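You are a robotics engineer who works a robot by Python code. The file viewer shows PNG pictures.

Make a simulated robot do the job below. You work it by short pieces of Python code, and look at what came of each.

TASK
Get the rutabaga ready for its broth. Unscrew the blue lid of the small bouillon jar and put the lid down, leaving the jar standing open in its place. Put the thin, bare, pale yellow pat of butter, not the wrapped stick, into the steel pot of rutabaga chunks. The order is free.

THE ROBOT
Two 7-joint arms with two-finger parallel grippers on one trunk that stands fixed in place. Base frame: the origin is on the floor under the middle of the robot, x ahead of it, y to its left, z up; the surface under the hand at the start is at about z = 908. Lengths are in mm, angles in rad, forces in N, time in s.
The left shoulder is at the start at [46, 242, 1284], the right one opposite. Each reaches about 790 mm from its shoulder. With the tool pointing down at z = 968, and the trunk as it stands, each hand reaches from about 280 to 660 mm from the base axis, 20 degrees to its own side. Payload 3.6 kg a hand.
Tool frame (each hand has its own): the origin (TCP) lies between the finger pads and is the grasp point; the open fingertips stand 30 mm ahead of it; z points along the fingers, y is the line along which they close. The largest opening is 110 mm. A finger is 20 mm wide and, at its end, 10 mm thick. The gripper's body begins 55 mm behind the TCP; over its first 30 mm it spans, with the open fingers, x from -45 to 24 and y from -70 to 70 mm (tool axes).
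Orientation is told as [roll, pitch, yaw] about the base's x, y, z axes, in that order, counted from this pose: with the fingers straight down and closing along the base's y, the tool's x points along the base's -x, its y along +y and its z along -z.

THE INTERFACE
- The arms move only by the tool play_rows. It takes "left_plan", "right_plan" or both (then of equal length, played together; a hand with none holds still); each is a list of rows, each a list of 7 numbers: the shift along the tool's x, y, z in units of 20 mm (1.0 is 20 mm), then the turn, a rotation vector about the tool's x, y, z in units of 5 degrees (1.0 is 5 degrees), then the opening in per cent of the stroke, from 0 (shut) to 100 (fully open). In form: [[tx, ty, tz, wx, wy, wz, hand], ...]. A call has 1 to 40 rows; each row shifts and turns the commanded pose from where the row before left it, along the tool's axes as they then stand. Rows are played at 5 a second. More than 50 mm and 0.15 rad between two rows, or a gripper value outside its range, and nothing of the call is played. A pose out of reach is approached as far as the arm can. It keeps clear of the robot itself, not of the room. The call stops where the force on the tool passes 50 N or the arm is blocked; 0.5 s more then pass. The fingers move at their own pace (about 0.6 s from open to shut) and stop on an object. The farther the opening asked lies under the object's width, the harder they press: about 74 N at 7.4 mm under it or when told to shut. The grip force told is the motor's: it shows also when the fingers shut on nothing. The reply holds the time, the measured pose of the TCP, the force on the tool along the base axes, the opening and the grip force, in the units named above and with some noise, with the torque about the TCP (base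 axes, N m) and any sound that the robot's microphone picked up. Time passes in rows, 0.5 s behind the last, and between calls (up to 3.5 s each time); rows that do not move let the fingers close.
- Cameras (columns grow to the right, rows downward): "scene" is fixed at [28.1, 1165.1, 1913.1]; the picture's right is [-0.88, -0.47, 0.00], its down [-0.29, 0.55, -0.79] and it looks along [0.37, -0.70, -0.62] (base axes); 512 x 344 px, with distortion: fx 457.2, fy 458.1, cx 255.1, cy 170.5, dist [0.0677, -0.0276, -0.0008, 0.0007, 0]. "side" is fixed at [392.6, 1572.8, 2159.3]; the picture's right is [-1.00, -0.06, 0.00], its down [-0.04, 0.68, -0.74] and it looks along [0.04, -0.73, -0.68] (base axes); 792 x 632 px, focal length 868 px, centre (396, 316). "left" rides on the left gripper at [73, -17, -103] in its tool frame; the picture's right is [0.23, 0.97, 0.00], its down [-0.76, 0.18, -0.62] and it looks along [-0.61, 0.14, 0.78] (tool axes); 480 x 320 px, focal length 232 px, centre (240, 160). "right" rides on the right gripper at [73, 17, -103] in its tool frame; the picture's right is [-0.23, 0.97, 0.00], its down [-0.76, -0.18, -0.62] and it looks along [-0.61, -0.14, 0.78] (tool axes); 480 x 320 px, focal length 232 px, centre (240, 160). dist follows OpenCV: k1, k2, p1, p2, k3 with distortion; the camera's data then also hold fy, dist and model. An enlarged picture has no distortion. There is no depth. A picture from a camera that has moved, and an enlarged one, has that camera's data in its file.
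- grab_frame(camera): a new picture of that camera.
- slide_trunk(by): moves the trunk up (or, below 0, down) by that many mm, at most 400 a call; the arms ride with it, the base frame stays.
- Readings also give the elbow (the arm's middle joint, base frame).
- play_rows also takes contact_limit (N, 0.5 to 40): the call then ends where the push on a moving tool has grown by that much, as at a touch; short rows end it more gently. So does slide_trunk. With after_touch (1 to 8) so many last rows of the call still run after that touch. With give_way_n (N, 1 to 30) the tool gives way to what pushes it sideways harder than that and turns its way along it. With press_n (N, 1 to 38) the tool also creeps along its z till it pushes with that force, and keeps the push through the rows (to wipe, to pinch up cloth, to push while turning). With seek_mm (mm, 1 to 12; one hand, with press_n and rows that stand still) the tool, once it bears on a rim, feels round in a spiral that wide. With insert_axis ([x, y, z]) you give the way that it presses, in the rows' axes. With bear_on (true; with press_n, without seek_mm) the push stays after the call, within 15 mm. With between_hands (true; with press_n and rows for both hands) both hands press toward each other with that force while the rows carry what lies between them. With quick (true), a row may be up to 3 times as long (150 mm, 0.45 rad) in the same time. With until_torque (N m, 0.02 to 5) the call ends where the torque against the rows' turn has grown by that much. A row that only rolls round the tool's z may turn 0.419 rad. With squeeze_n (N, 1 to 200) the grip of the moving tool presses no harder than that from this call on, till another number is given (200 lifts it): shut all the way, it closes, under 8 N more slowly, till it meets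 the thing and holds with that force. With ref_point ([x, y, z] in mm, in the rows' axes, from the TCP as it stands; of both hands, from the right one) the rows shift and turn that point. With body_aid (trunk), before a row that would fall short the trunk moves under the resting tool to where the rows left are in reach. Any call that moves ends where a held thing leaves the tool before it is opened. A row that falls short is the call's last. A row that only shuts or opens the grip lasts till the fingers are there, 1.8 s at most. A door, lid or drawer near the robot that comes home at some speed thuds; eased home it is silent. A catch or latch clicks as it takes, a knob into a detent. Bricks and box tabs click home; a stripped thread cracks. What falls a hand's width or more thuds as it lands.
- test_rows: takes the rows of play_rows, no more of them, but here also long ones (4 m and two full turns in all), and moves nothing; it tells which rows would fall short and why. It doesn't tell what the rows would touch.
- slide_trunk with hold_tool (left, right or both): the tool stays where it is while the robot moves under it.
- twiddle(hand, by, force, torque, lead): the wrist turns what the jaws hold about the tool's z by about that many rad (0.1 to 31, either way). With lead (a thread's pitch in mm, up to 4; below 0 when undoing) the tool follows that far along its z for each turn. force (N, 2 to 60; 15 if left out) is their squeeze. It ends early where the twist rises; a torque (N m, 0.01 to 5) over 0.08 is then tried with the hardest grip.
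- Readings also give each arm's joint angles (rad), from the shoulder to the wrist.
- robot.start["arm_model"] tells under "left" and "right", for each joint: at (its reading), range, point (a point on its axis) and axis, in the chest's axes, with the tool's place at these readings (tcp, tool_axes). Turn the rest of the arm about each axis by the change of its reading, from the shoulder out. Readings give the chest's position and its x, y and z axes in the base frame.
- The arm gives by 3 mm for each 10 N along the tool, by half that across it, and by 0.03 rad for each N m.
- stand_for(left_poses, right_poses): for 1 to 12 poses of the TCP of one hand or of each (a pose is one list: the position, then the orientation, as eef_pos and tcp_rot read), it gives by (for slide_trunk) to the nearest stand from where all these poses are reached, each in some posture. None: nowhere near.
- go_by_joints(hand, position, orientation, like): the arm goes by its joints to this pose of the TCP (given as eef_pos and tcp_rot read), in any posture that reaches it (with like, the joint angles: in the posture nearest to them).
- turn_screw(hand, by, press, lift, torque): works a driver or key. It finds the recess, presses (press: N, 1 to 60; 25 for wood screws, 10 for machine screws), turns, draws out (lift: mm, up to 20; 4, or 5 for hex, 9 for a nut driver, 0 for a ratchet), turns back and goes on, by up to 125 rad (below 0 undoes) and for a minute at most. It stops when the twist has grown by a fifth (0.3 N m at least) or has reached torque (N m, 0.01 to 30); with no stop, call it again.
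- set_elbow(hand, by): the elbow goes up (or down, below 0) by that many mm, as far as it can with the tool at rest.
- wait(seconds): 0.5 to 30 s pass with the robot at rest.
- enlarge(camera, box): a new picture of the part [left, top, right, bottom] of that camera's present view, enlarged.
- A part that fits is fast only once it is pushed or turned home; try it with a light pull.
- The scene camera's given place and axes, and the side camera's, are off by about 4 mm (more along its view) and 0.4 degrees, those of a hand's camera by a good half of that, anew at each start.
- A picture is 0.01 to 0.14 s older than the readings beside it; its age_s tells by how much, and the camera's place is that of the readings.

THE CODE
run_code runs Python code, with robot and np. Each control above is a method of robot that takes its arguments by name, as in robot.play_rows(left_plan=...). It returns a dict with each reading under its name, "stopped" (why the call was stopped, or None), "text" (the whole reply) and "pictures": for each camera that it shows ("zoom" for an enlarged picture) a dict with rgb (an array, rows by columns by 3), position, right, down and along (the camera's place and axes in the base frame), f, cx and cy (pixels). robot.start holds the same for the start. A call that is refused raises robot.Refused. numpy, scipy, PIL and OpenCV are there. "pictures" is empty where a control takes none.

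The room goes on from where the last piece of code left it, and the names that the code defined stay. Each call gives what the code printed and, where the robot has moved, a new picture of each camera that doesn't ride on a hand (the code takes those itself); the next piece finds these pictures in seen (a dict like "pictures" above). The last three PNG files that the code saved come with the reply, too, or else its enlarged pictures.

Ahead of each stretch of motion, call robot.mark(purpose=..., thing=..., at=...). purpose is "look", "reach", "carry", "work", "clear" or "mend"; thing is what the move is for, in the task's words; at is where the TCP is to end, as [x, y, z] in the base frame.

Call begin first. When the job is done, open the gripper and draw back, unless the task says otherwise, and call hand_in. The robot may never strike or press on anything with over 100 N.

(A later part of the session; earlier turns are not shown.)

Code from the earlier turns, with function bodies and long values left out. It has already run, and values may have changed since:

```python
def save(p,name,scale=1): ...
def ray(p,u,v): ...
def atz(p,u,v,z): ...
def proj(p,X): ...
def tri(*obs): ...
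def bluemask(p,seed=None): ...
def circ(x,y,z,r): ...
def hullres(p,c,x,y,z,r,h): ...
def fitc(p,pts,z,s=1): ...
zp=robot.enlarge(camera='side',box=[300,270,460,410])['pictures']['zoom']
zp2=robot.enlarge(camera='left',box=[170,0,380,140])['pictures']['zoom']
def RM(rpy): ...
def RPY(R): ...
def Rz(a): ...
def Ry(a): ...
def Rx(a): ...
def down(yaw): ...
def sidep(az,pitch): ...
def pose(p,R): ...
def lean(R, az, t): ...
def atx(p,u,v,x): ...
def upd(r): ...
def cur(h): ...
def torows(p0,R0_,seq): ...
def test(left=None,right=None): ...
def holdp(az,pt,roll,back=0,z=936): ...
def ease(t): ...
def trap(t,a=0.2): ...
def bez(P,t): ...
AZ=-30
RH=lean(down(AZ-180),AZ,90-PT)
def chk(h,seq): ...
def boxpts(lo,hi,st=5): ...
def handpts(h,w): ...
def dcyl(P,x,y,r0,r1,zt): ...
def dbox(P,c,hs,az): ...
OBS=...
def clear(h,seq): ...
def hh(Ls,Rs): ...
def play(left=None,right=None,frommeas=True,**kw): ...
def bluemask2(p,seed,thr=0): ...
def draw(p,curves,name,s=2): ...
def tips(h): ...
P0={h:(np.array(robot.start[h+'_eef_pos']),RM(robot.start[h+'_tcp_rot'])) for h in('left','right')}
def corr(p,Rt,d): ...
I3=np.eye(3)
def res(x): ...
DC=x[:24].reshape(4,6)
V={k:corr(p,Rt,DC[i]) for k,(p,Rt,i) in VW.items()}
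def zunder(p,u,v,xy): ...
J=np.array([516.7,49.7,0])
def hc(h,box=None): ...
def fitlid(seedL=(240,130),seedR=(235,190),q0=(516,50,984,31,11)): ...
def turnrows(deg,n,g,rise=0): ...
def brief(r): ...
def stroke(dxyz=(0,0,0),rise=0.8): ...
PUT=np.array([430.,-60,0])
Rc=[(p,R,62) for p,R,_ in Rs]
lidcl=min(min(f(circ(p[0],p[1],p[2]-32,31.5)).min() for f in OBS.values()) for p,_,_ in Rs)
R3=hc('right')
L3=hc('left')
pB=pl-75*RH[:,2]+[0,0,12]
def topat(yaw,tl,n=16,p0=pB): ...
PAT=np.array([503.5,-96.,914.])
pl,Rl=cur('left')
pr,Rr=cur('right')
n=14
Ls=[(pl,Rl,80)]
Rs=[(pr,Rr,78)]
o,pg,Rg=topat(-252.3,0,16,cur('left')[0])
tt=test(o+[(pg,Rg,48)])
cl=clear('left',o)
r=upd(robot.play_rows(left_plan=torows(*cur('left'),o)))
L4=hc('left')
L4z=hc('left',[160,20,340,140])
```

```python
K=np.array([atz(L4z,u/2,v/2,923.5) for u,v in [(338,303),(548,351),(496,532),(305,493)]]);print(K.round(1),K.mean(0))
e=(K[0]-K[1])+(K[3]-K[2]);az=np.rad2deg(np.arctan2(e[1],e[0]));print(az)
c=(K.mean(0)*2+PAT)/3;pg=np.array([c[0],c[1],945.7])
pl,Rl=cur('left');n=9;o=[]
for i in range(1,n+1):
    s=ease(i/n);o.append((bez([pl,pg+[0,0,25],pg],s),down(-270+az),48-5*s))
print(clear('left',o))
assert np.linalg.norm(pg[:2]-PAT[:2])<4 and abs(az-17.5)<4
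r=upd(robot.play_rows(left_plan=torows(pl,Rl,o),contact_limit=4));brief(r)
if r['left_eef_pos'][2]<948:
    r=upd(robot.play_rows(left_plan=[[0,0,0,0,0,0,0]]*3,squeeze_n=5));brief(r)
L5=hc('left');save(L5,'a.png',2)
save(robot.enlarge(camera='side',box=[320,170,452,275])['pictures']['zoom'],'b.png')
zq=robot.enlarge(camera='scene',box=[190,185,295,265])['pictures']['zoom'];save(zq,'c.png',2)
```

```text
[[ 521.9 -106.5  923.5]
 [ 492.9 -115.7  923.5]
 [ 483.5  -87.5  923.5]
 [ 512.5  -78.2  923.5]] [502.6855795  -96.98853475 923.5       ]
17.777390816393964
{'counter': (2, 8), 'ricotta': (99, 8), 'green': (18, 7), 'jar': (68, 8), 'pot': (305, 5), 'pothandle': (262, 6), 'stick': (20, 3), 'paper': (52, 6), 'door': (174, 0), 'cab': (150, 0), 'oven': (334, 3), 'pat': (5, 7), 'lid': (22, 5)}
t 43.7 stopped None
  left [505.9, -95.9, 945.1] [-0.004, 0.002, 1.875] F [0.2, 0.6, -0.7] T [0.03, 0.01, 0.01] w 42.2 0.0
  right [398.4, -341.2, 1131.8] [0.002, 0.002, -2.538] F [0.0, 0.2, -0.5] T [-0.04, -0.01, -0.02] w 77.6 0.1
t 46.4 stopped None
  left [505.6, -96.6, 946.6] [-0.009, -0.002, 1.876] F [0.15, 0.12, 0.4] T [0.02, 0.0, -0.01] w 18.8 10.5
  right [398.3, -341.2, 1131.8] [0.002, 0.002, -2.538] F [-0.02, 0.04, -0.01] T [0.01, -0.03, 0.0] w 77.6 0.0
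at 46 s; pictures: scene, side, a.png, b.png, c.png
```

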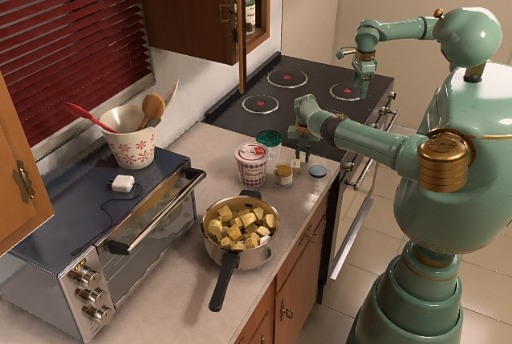

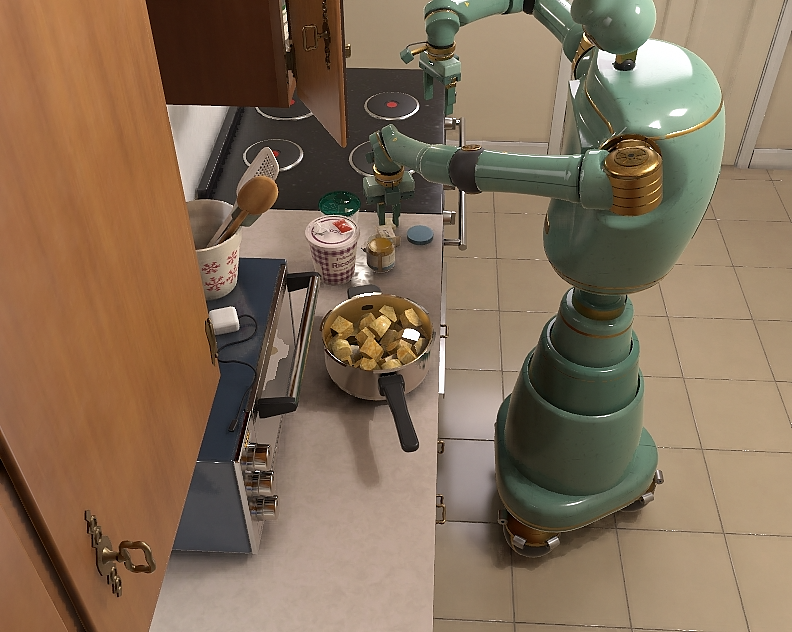

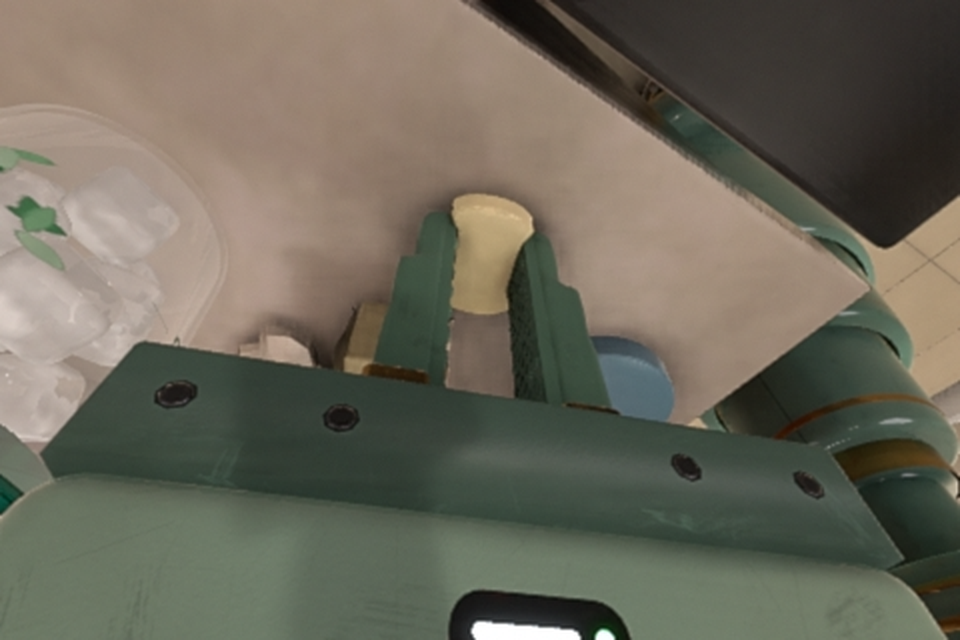

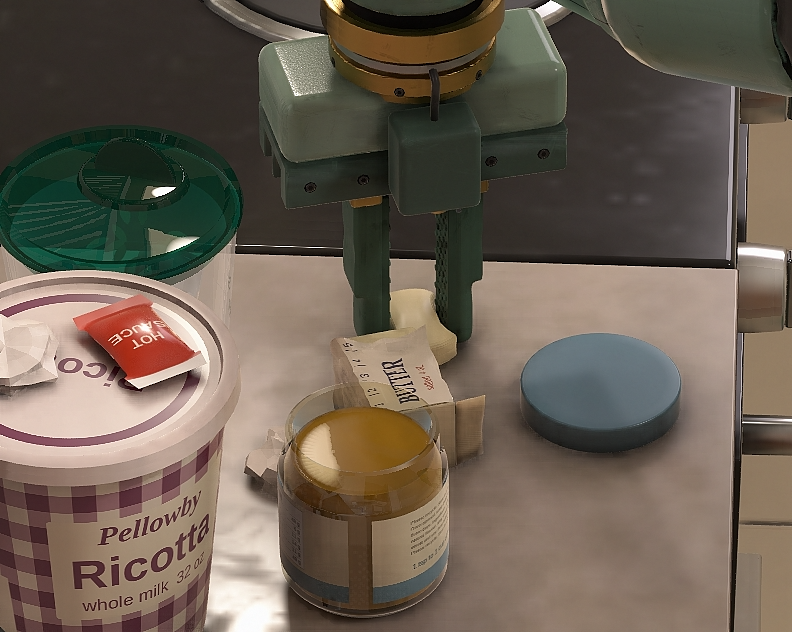

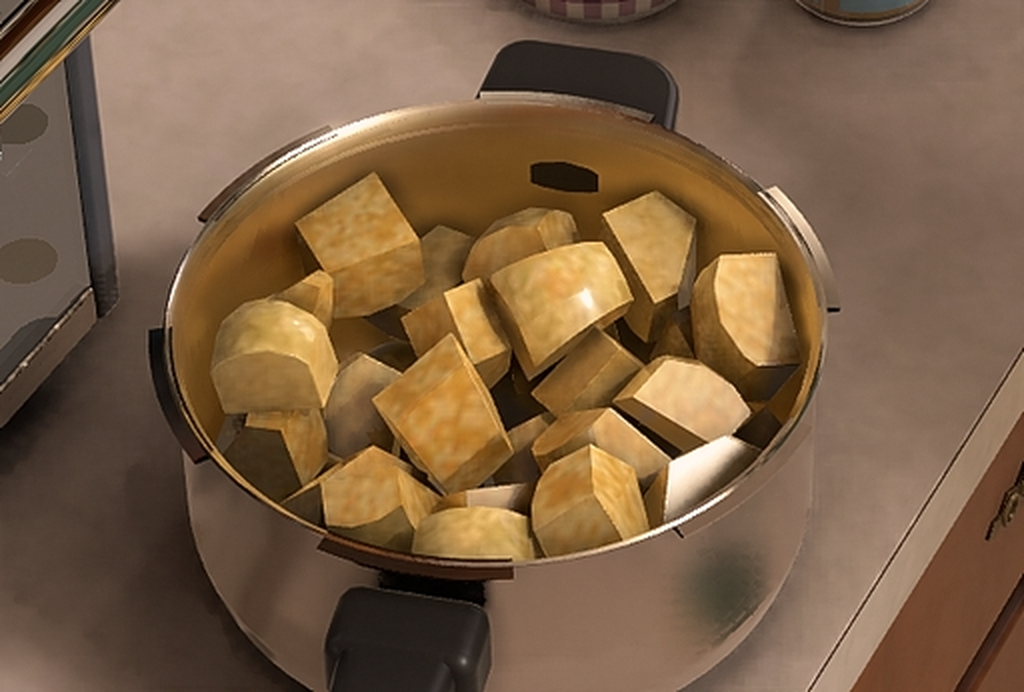

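```python
r=robot.enlarge(camera='left',box=[180,80,315,170]);print(r['text']);save(r['pictures']['zoom'],'a.png',2)
print({k:v for k,v in r.items() if k in('t','left_width','left_grasp_force')})
zpc=corr(zp,I3,DC[2]);zqc=corr(zq,I3,DC[3]);zp2c=corr(zp2,P0['left'][1],DC[0])
print('centre peak',tri((zpc,346,297),(zqc,451/2,333/2),(zp2c,500/2,400/2)),tri((zpc,346,297),(zqc,451/2,333/2),(zp2c,445/2,310/2)))
print('cube',tri((zpc,212,205),(zqc,374/2,172/2),(zp2c,283/2,472/2)))
print('glossy',tri((zpc,447,237),(zqc,632/2,298/2),(zp2c,357/2,219/2)),tri((zpc,410,203),(zqc,603/2,242/2),(zp2c,357/2,219/2)))
print('low1',tri((zpc,435,266),(zqc,597/2,328/2),(zp2c,352/2,185/2)),tri((zpc,476,282),(zqc,645/2,365/2),(zp2c,405/2,160/2)))
print('white',tri((zpc,331,257),(zqc,478/2,279/2),(zp2c,340/2,355/2)))
```

```text
3.56 times; it has an f, cx and cy of its own
{}
centre peak (array([ 513.3,  385.4, 1015.4]), array([1.6, 6.5, 6.9])) (array([511.6, 362.4, 989.6]), array([ 4. ,  8. , 11.8]))
cube (array([578.8, 311.6, 995.3]), array([0.5, 0.7, 0.2]))
glossy (array([475.2, 318.6, 988.1]), array([0.7, 0.6, 0.2])) (array([ 483.3,  317.3, 1005.7]), array([ 7.4,  4.4, 11.6]))
low1 (array([478.8, 317.9, 968.8]), array([ 1.3,  9.8, 11. ])) (array([459.3, 333. , 975.2]), array([1.7, 3.8, 5.4]))
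white (array([528.1, 326. , 980.1]), array([3. , 2.2, 1.5]))
at 46 s; pictures: a.png
```

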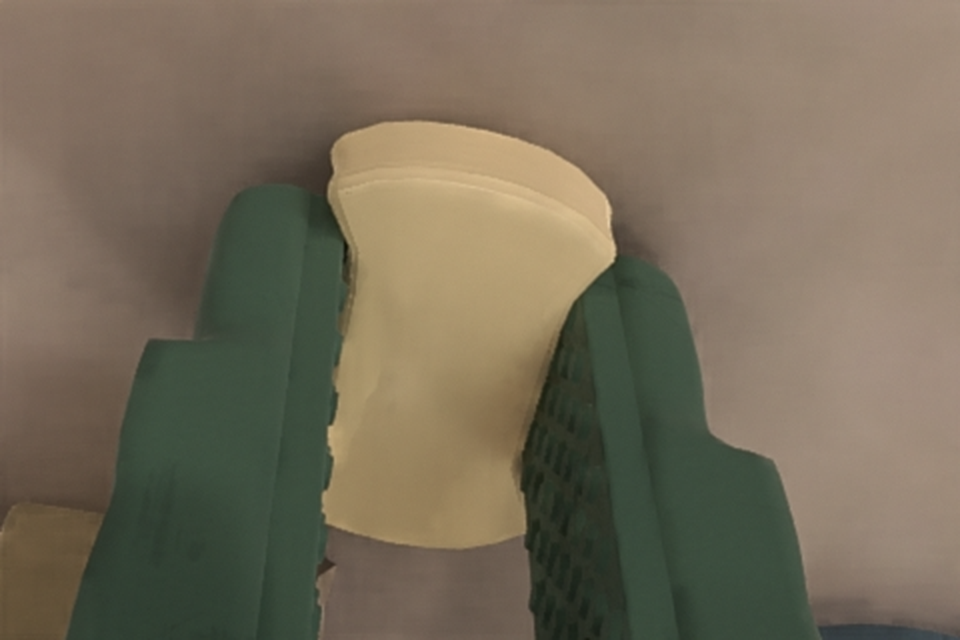

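```python
GB=17.8
robot.mark(purpose='carry',thing='bare pale yellow pat of butter',at=[478.,350.,1025.])
pl,Rl=cur('left');n=6
o=[(bez([pl,pl+[0,0,30],pl+[-10,0,55]],ease(i/n)),Rl,GB) for i in range(1,n+1)]
r=upd(robot.play_rows(left_plan=torows(pl,Rl,o)));brief(r)
save(hc('left',[180,80,315,170]),'a.png',2)
save(robot.enlarge(camera='side',box=[320,170,452,275])['pictures']['zoom'],'b.png')
```

```text
t 48.2 stopped stopped in row 6 (left hand): the held thing left the tool; the commanded pose is now the measured one
  left [494.0, -96.1, 1002.3] [-0.009, -0.002, 1.876] F [0.0, 0.0, 0.7] T [0.01, 0.01, 0.0] w 17.7 3.3
  right [398.4, -341.2, 1131.8] [0.002, 0.002, -2.538] F [0.0, -1.1, 0.0] T [0.01, 0.01, -0.04] w 77.6 0.0
at 48 s; pictures: scene, side, a.png, b.png
```

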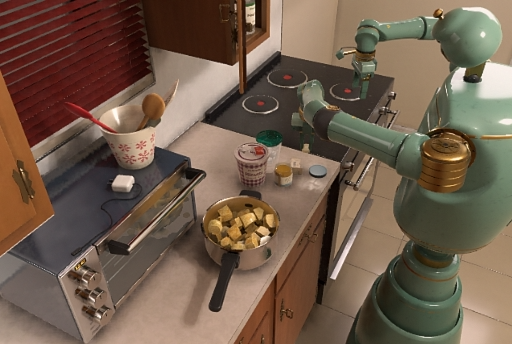

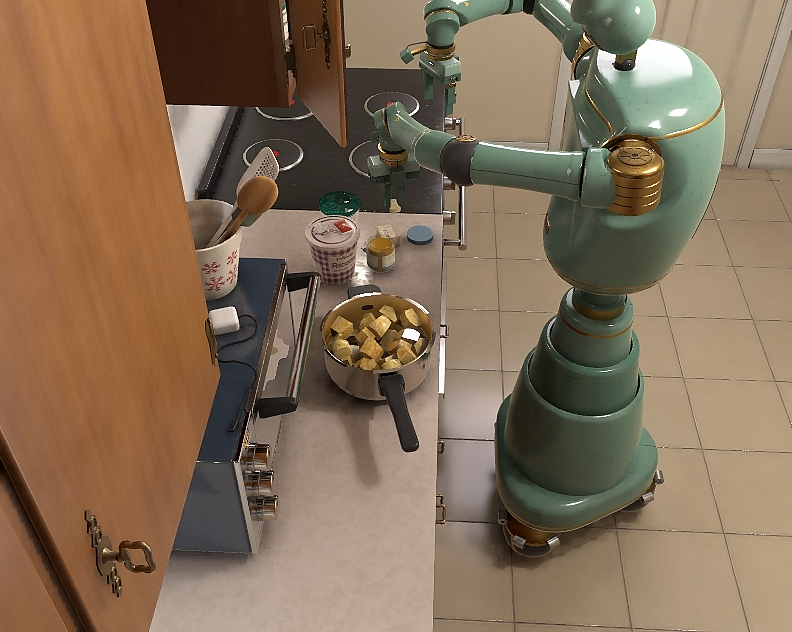

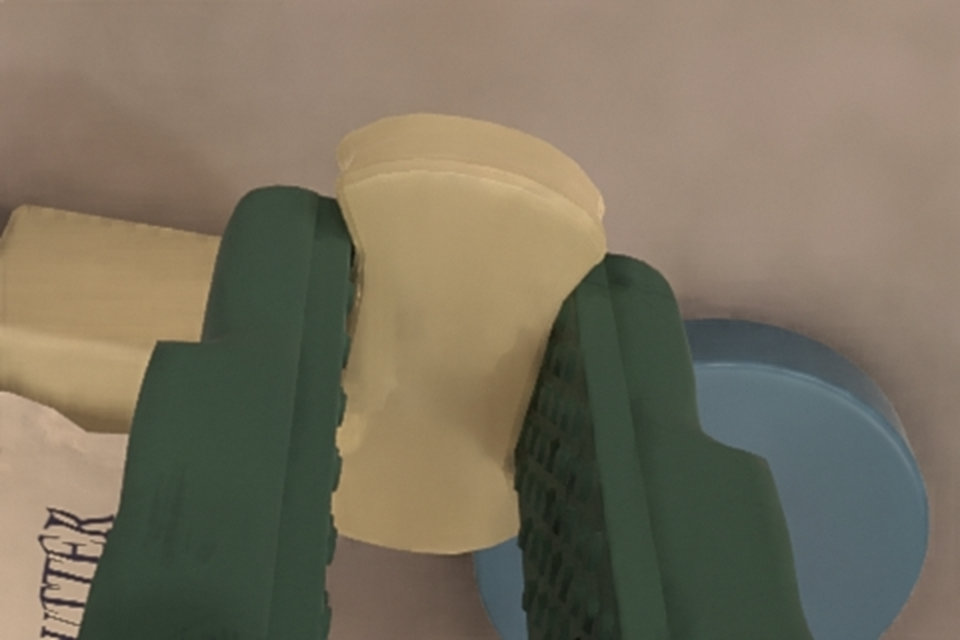

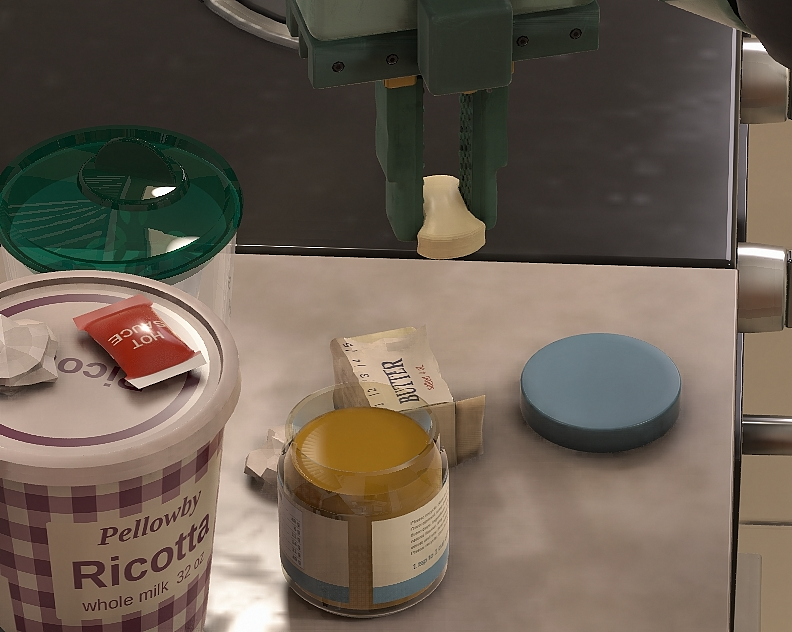

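```python
del OBS['pat']
pl,Rl=cur('left');n=18;T=np.array([480.,352,1068])
o=[]
for i in range(1,n+1):
    s=float(trap(i/n,0.25))
    o.append((bez([pl,(455,-70,1075),(440,220,1105),T],s),down(-252.5+22*s),GB))
tt=test(o+[(T-[0,0,50],o[-1][1],GB)]);cl=clear('left',o);print(tt,chk('left',o),cl)
assert tt.startswith('every') and min(v[0] for v in cl.values())>15
r=upd(robot.play_rows(left_plan=torows(pl,Rl,o)));brief(r)
L6=hc('left');save(L6,'a.png',2)
zp3=corr(robot.enlarge(camera='side',box=[300,260,460,400])['pictures']['zoom'],I3,DC[2]);save(zp3,'b.png')
zq3=corr(robot.enlarge(camera='scene',box=[190,180,295,260])['pictures']['zoom'],I3,DC[3]);save(zq3,'c.png',2)
```

```text
every row is in reach (np.float64(42.5), np.float64(0.028)) {'counter': (60, 0), 'ricotta': (79, 8), 'green': (40, 0), 'jar': (49, 6), 'pot': (23, 17), 'pothandle': (41, 13), 'stick': (31, 0), 'paper': (76, 0), 'door': (31, 11), 'cab': (151, 2), 'oven': (38, 17), 'lid': (51, 0)}
t 49.0 stopped stopped in row 2 (left hand): the held thing left the tool; the commanded pose is now the measured one
  left [492.0, -94.3, 1004.1] [0.002, 0.001, 1.885] F [0.1, -0.6, -0.4] T [0.04, 0.05, -0.01] w 17.7 2.8
  right [398.4, -341.2, 1131.8] [0.002, 0.002, -2.538] F [0.1, -0.7, 0.0] T [0.0, 0.0, 0.02] w 77.6 0.2
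at 49 s; pictures: scene, side, a.png, b.png, c.png
```

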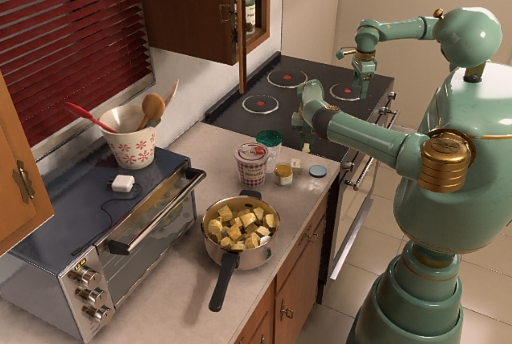

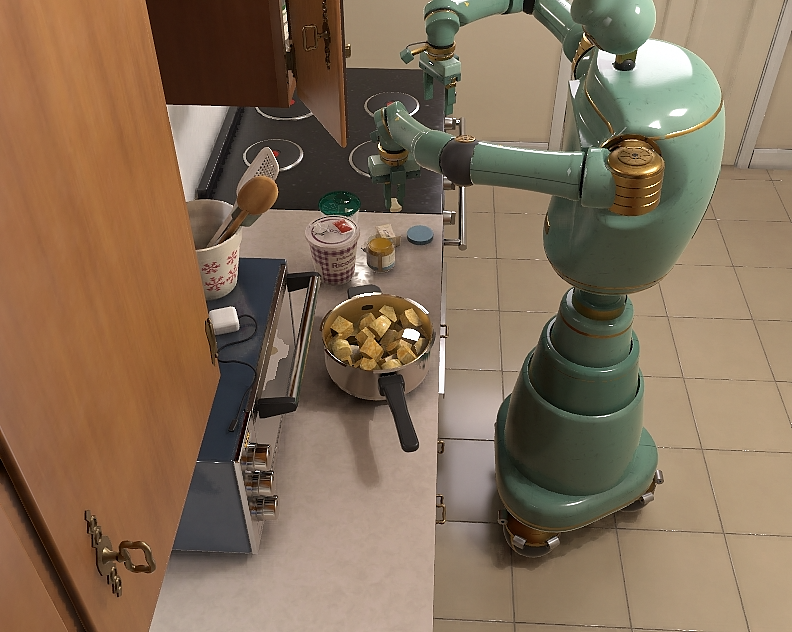

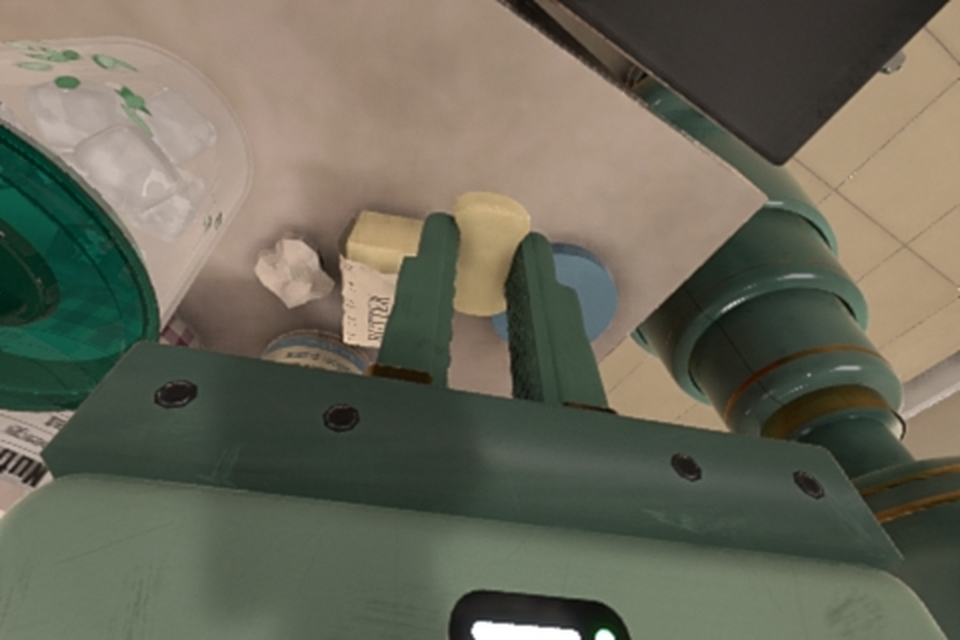

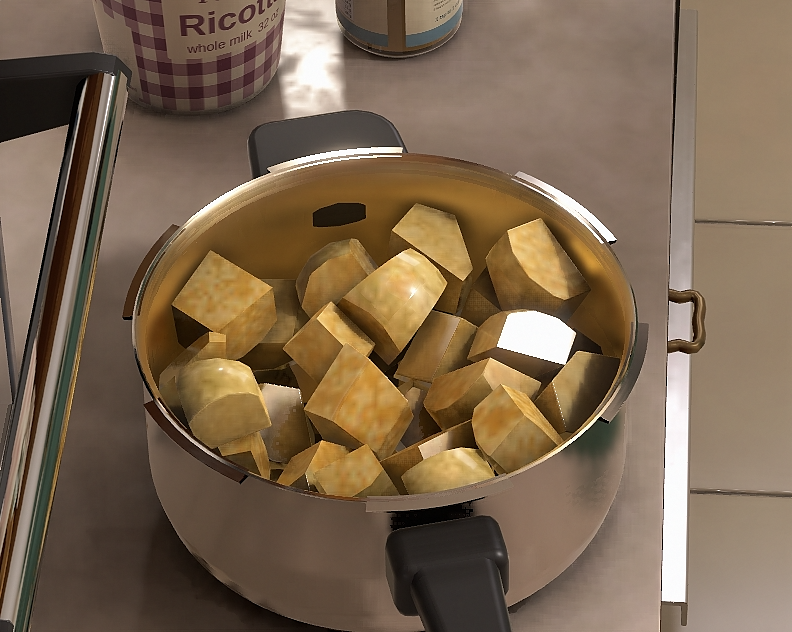

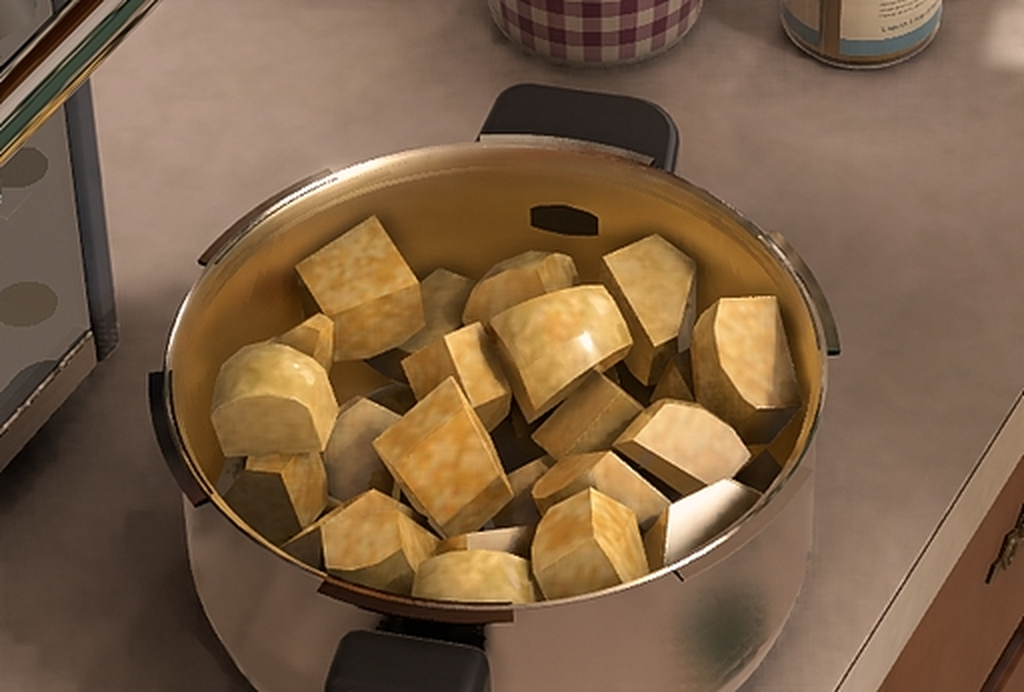

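```python
pl,Rl=cur('left');o=[]
for i in range(1,n+1):
    s=float(trap(i/n,0.25))
    o.append((bez([pl,(455,-70,1075),(440,220,1105),T],s),down(-252.2+22*s),GB))
r=upd(robot.play_rows(left_plan=torows(pl,Rl,o)));brief(r)
L6=hc('left');save(L6,'a.png',2)
zp3=corr(robot.enlarge(camera='side',box=[300,260,460,400])['pictures']['zoom'],I3,DC[2]);save(zp3,'b.png')
zq3=corr(robot.enlarge(camera='scene',box=[190,180,295,260])['pictures']['zoom'],I3,DC[3]);save(zq3,'c.png',2)
```

```text
t 52.9 stopped None
  left [480.8, 350.4, 1068.4] [-0.001, 0.0, 2.261] F [-0.2, 0.4, 0.0] T [0.01, 0.01, 0.01] w 17.7 3.0
  right [398.3, -341.0, 1131.9] [0.002, 0.002, -2.538] F [-1.2, -0.6, -0.2] T [-0.03, 0.0, -0.01] w 77.6 0.1
at 53 s; pictures: scene, side, a.png, b.png, c.png
```

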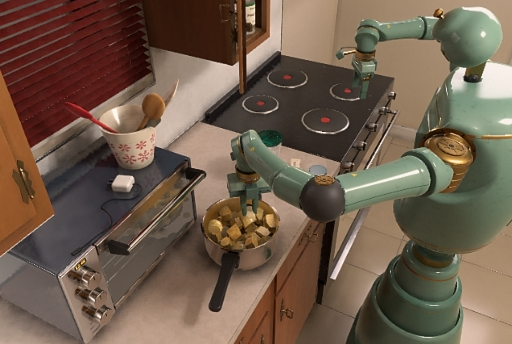

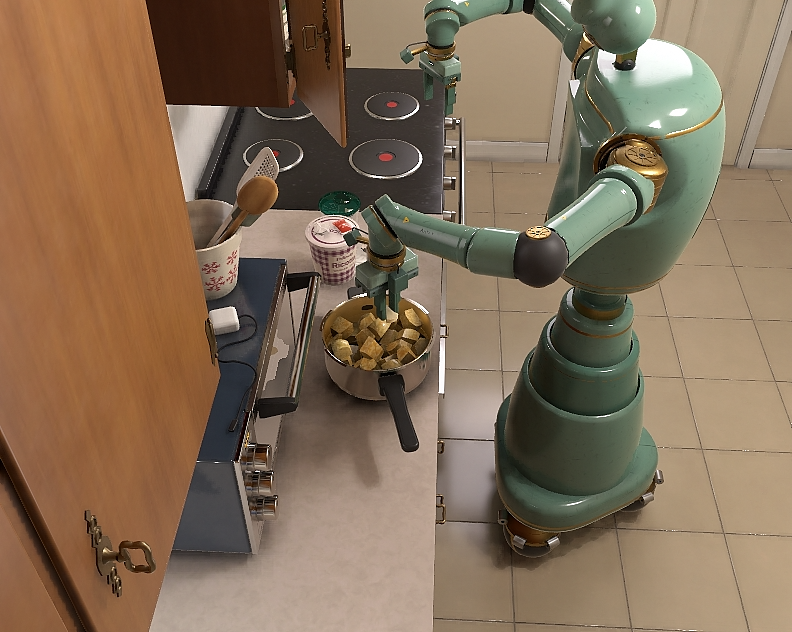

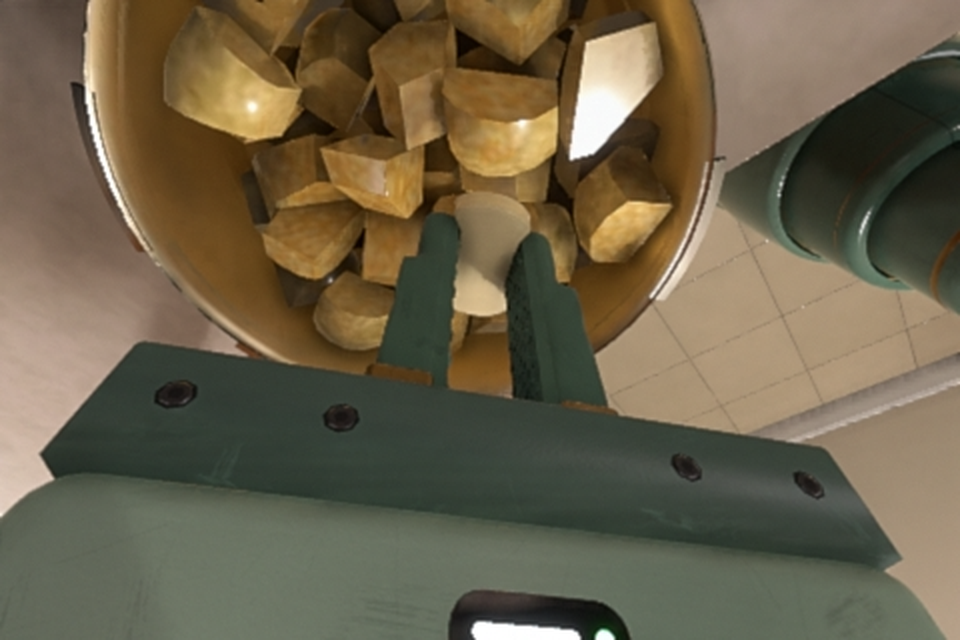

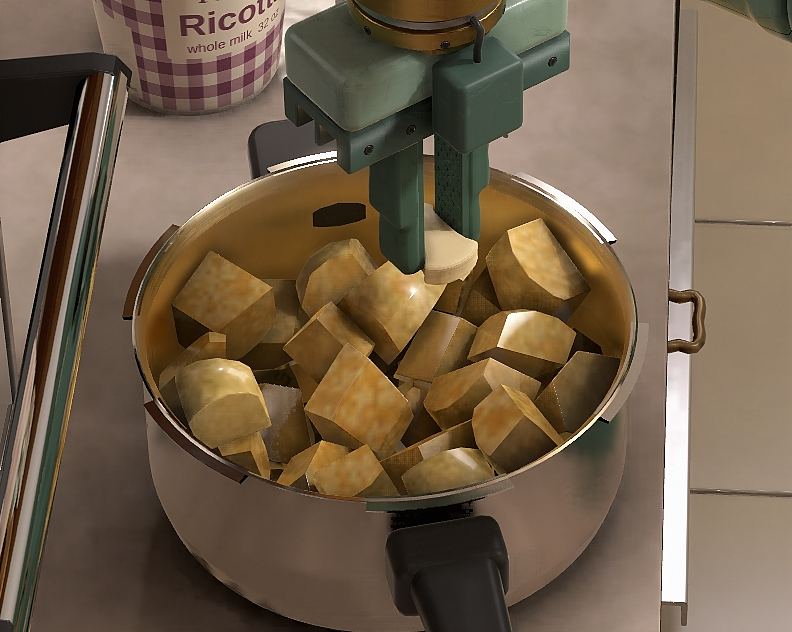

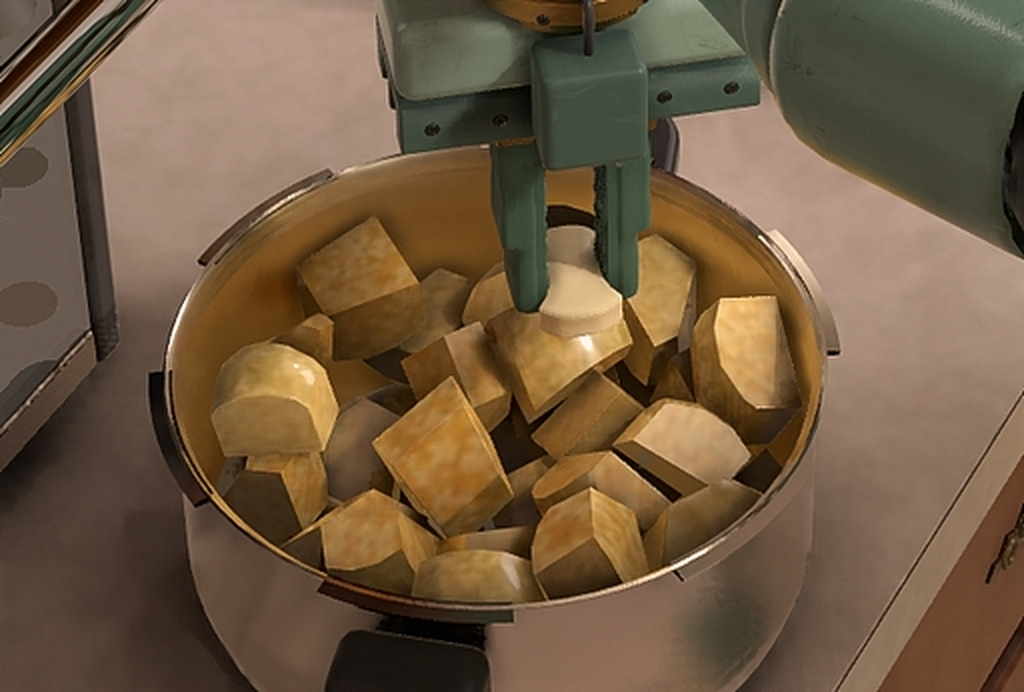

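```python
pl,Rl=cur('left');T2=np.array([477.,357,1021]);n=9
o=[(bez([pl,T2+[0,0,25],T2],ease(i/n)),Rl,GB) for i in range(1,n+1)]
r=upd(robot.play_rows(left_plan=torows(pl,Rl,o),contact_limit=2.5));brief(r)
if r['left_eef_pos'][2]<1035:
    robot.mark(purpose='clear',thing='pat of butter in the steel pot',at=[400.,370.,1160.])
    r=upd(robot.play_rows(left_plan=[[0,0,0,0,0,0,40/1.1]]*2));brief(r)
save(hc('left'),'a.png',2)
save(robot.enlarge(camera='side',box=[300,260,460,400])['pictures']['zoom'],'b.png')
```

```text
t 55.5 stopped None
  left [476.9, 358.9, 1020.6] [-0.001, 0.0, 2.261] F [0.9, -0.6, 0.3] T [0.03, 0.01, 0.01] w 17.7 3.0
  right [398.3, -341.0, 1131.9] [0.002, 0.002, -2.538] F [0.4, -0.1, -0.2] T [-0.02, -0.02, 0.01] w 77.6 0.0
t 56.2 stopped None
  left [477.6, 357.3, 1022.2] [-0.001, 0.004, 2.273] F [2.0, -1.19, 1.1] T [-0.05, -0.04, 0.05] w 39.9 0.0
  right [398.2, -341.4, 1130.3] [0.0, 0.002, -2.538] F [-0.06, -0.08, 0.04] T [0.0, -0.04, -0.02] w 77.6 0.0
at 56 s; pictures: scene, side, a.png, b.png
```

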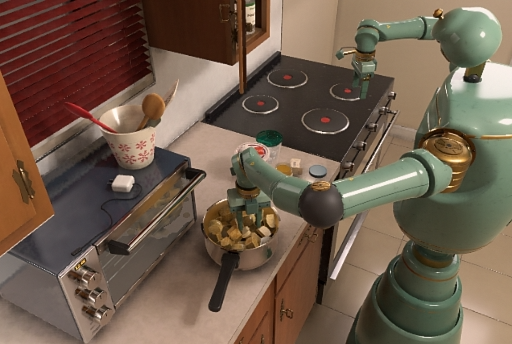

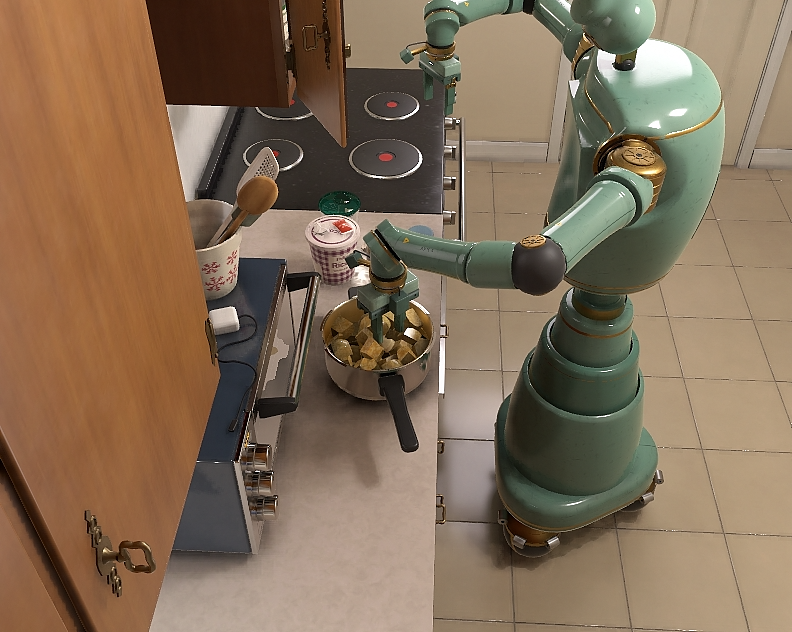

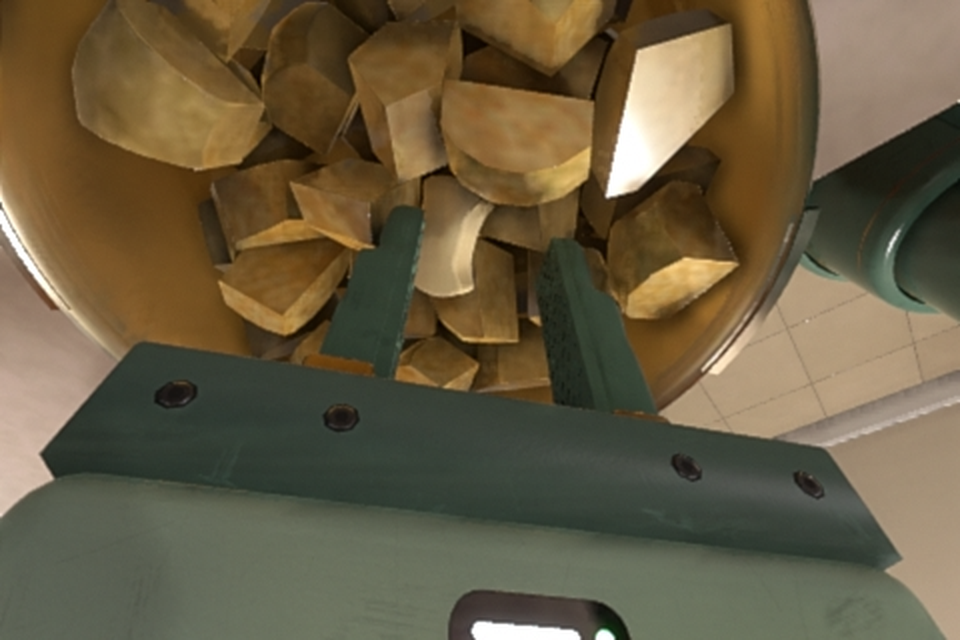

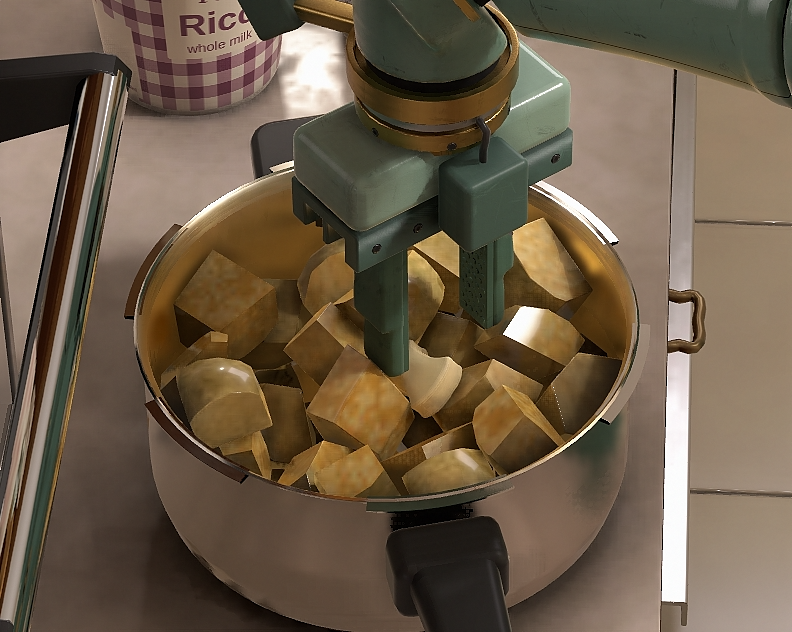

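```python
pl,Rl=cur('left');n=11;E=np.array([420.,370,1160]);o=[]
for i in range(1,n+1):
    s=ease(i/n);o.append((bez([pl,pl+[0,0,60],pl+[-5,0,110],E],s),Rl,40 if s<0.4 else 40+70*(s-.4)/.6))
print(test(o),clear('left',o[4:]))
r=upd(robot.play_rows(left_plan=torows(pl,Rl,o)));brief(r)
save(hc('left'),'a.png',2)
save(robot.enlarge(camera='side',box=[300,270,460,410])['pictures']['zoom'],'b.png')
save(robot.enlarge(camera='side',box=[300,180,445,295])['pictures']['zoom'],'c.png')
```

```text
every row is in reach {'counter': (149, 0), 'ricotta': (225, 0), 'green': (334, 0), 'jar': (268, 0), 'pot': (48, 0), 'pothandle': (83, 0), 'stick': (359, 0), 'paper': (356, 0), 'door': (101, 3), 'cab': (251, 1), 'oven': (59, 0), 'lid': (384, 0)}
t 58.9 stopped None
  left [419.4, 370.7, 1159.7] [-0.001, 0.001, 2.264] F [-0.2, -0.3, 0.3] T [-0.03, -0.02, 0.03] w 110.0 0.1
  right [397.9, -341.1, 1130.6] [0.002, 0.002, -2.538] F [-0.7, -0.4, 0.2] T [0.0, 0.01, 0.05] w 77.6 0.0
at 59 s; pictures: scene, side, a.png, b.png, c.png
```

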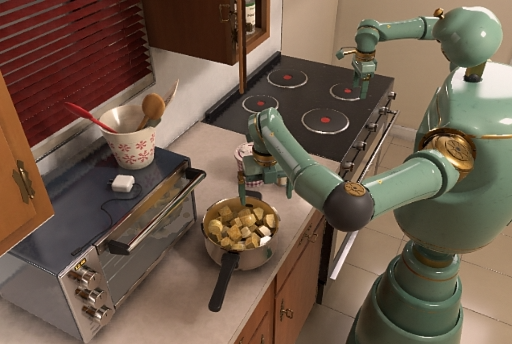

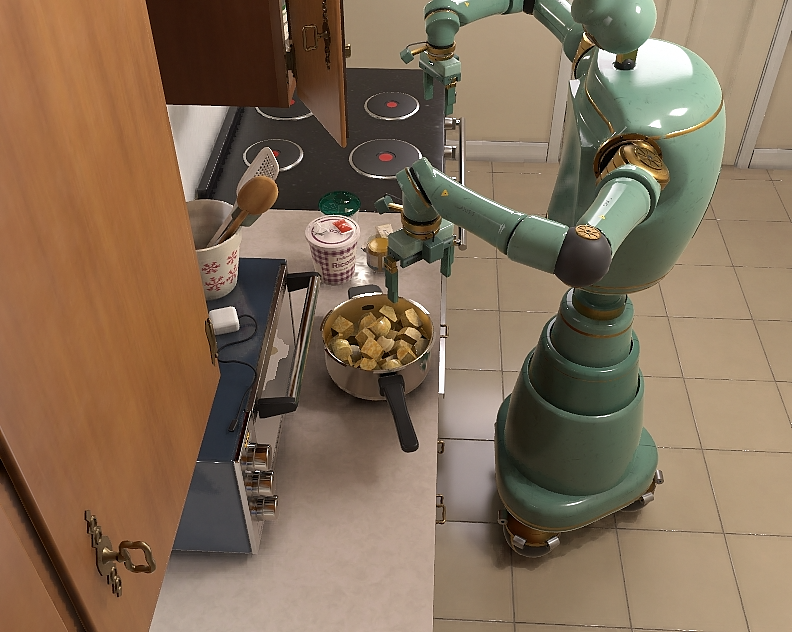

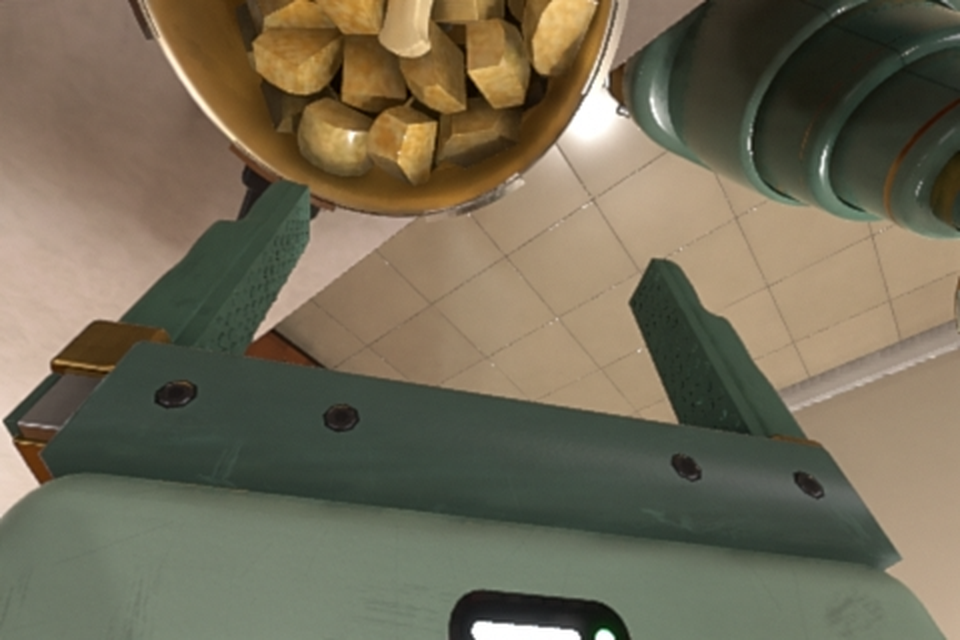

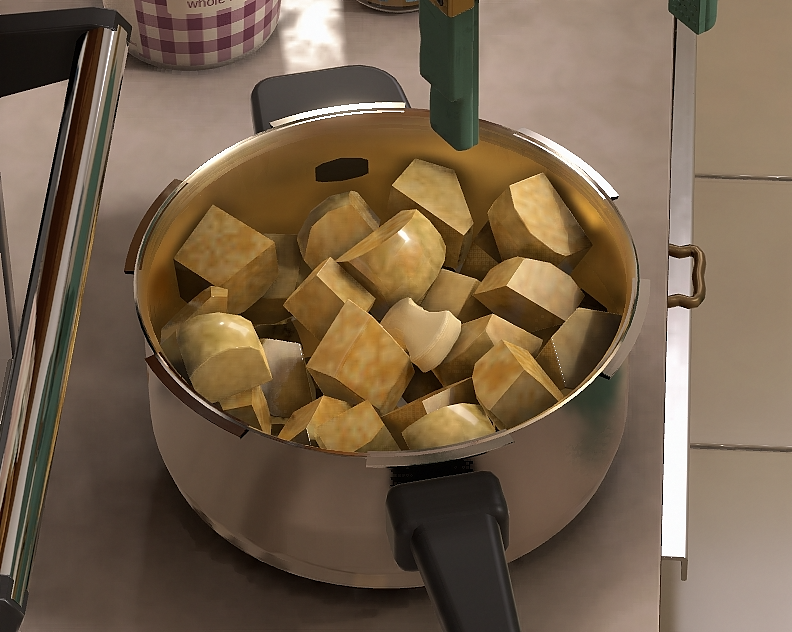

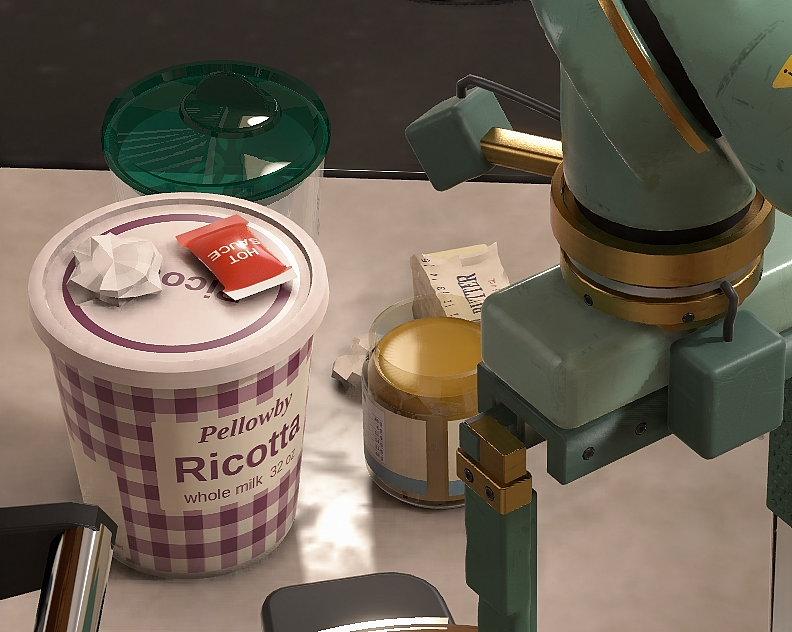

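Request:
hand_in()

```text
Handed in.
```

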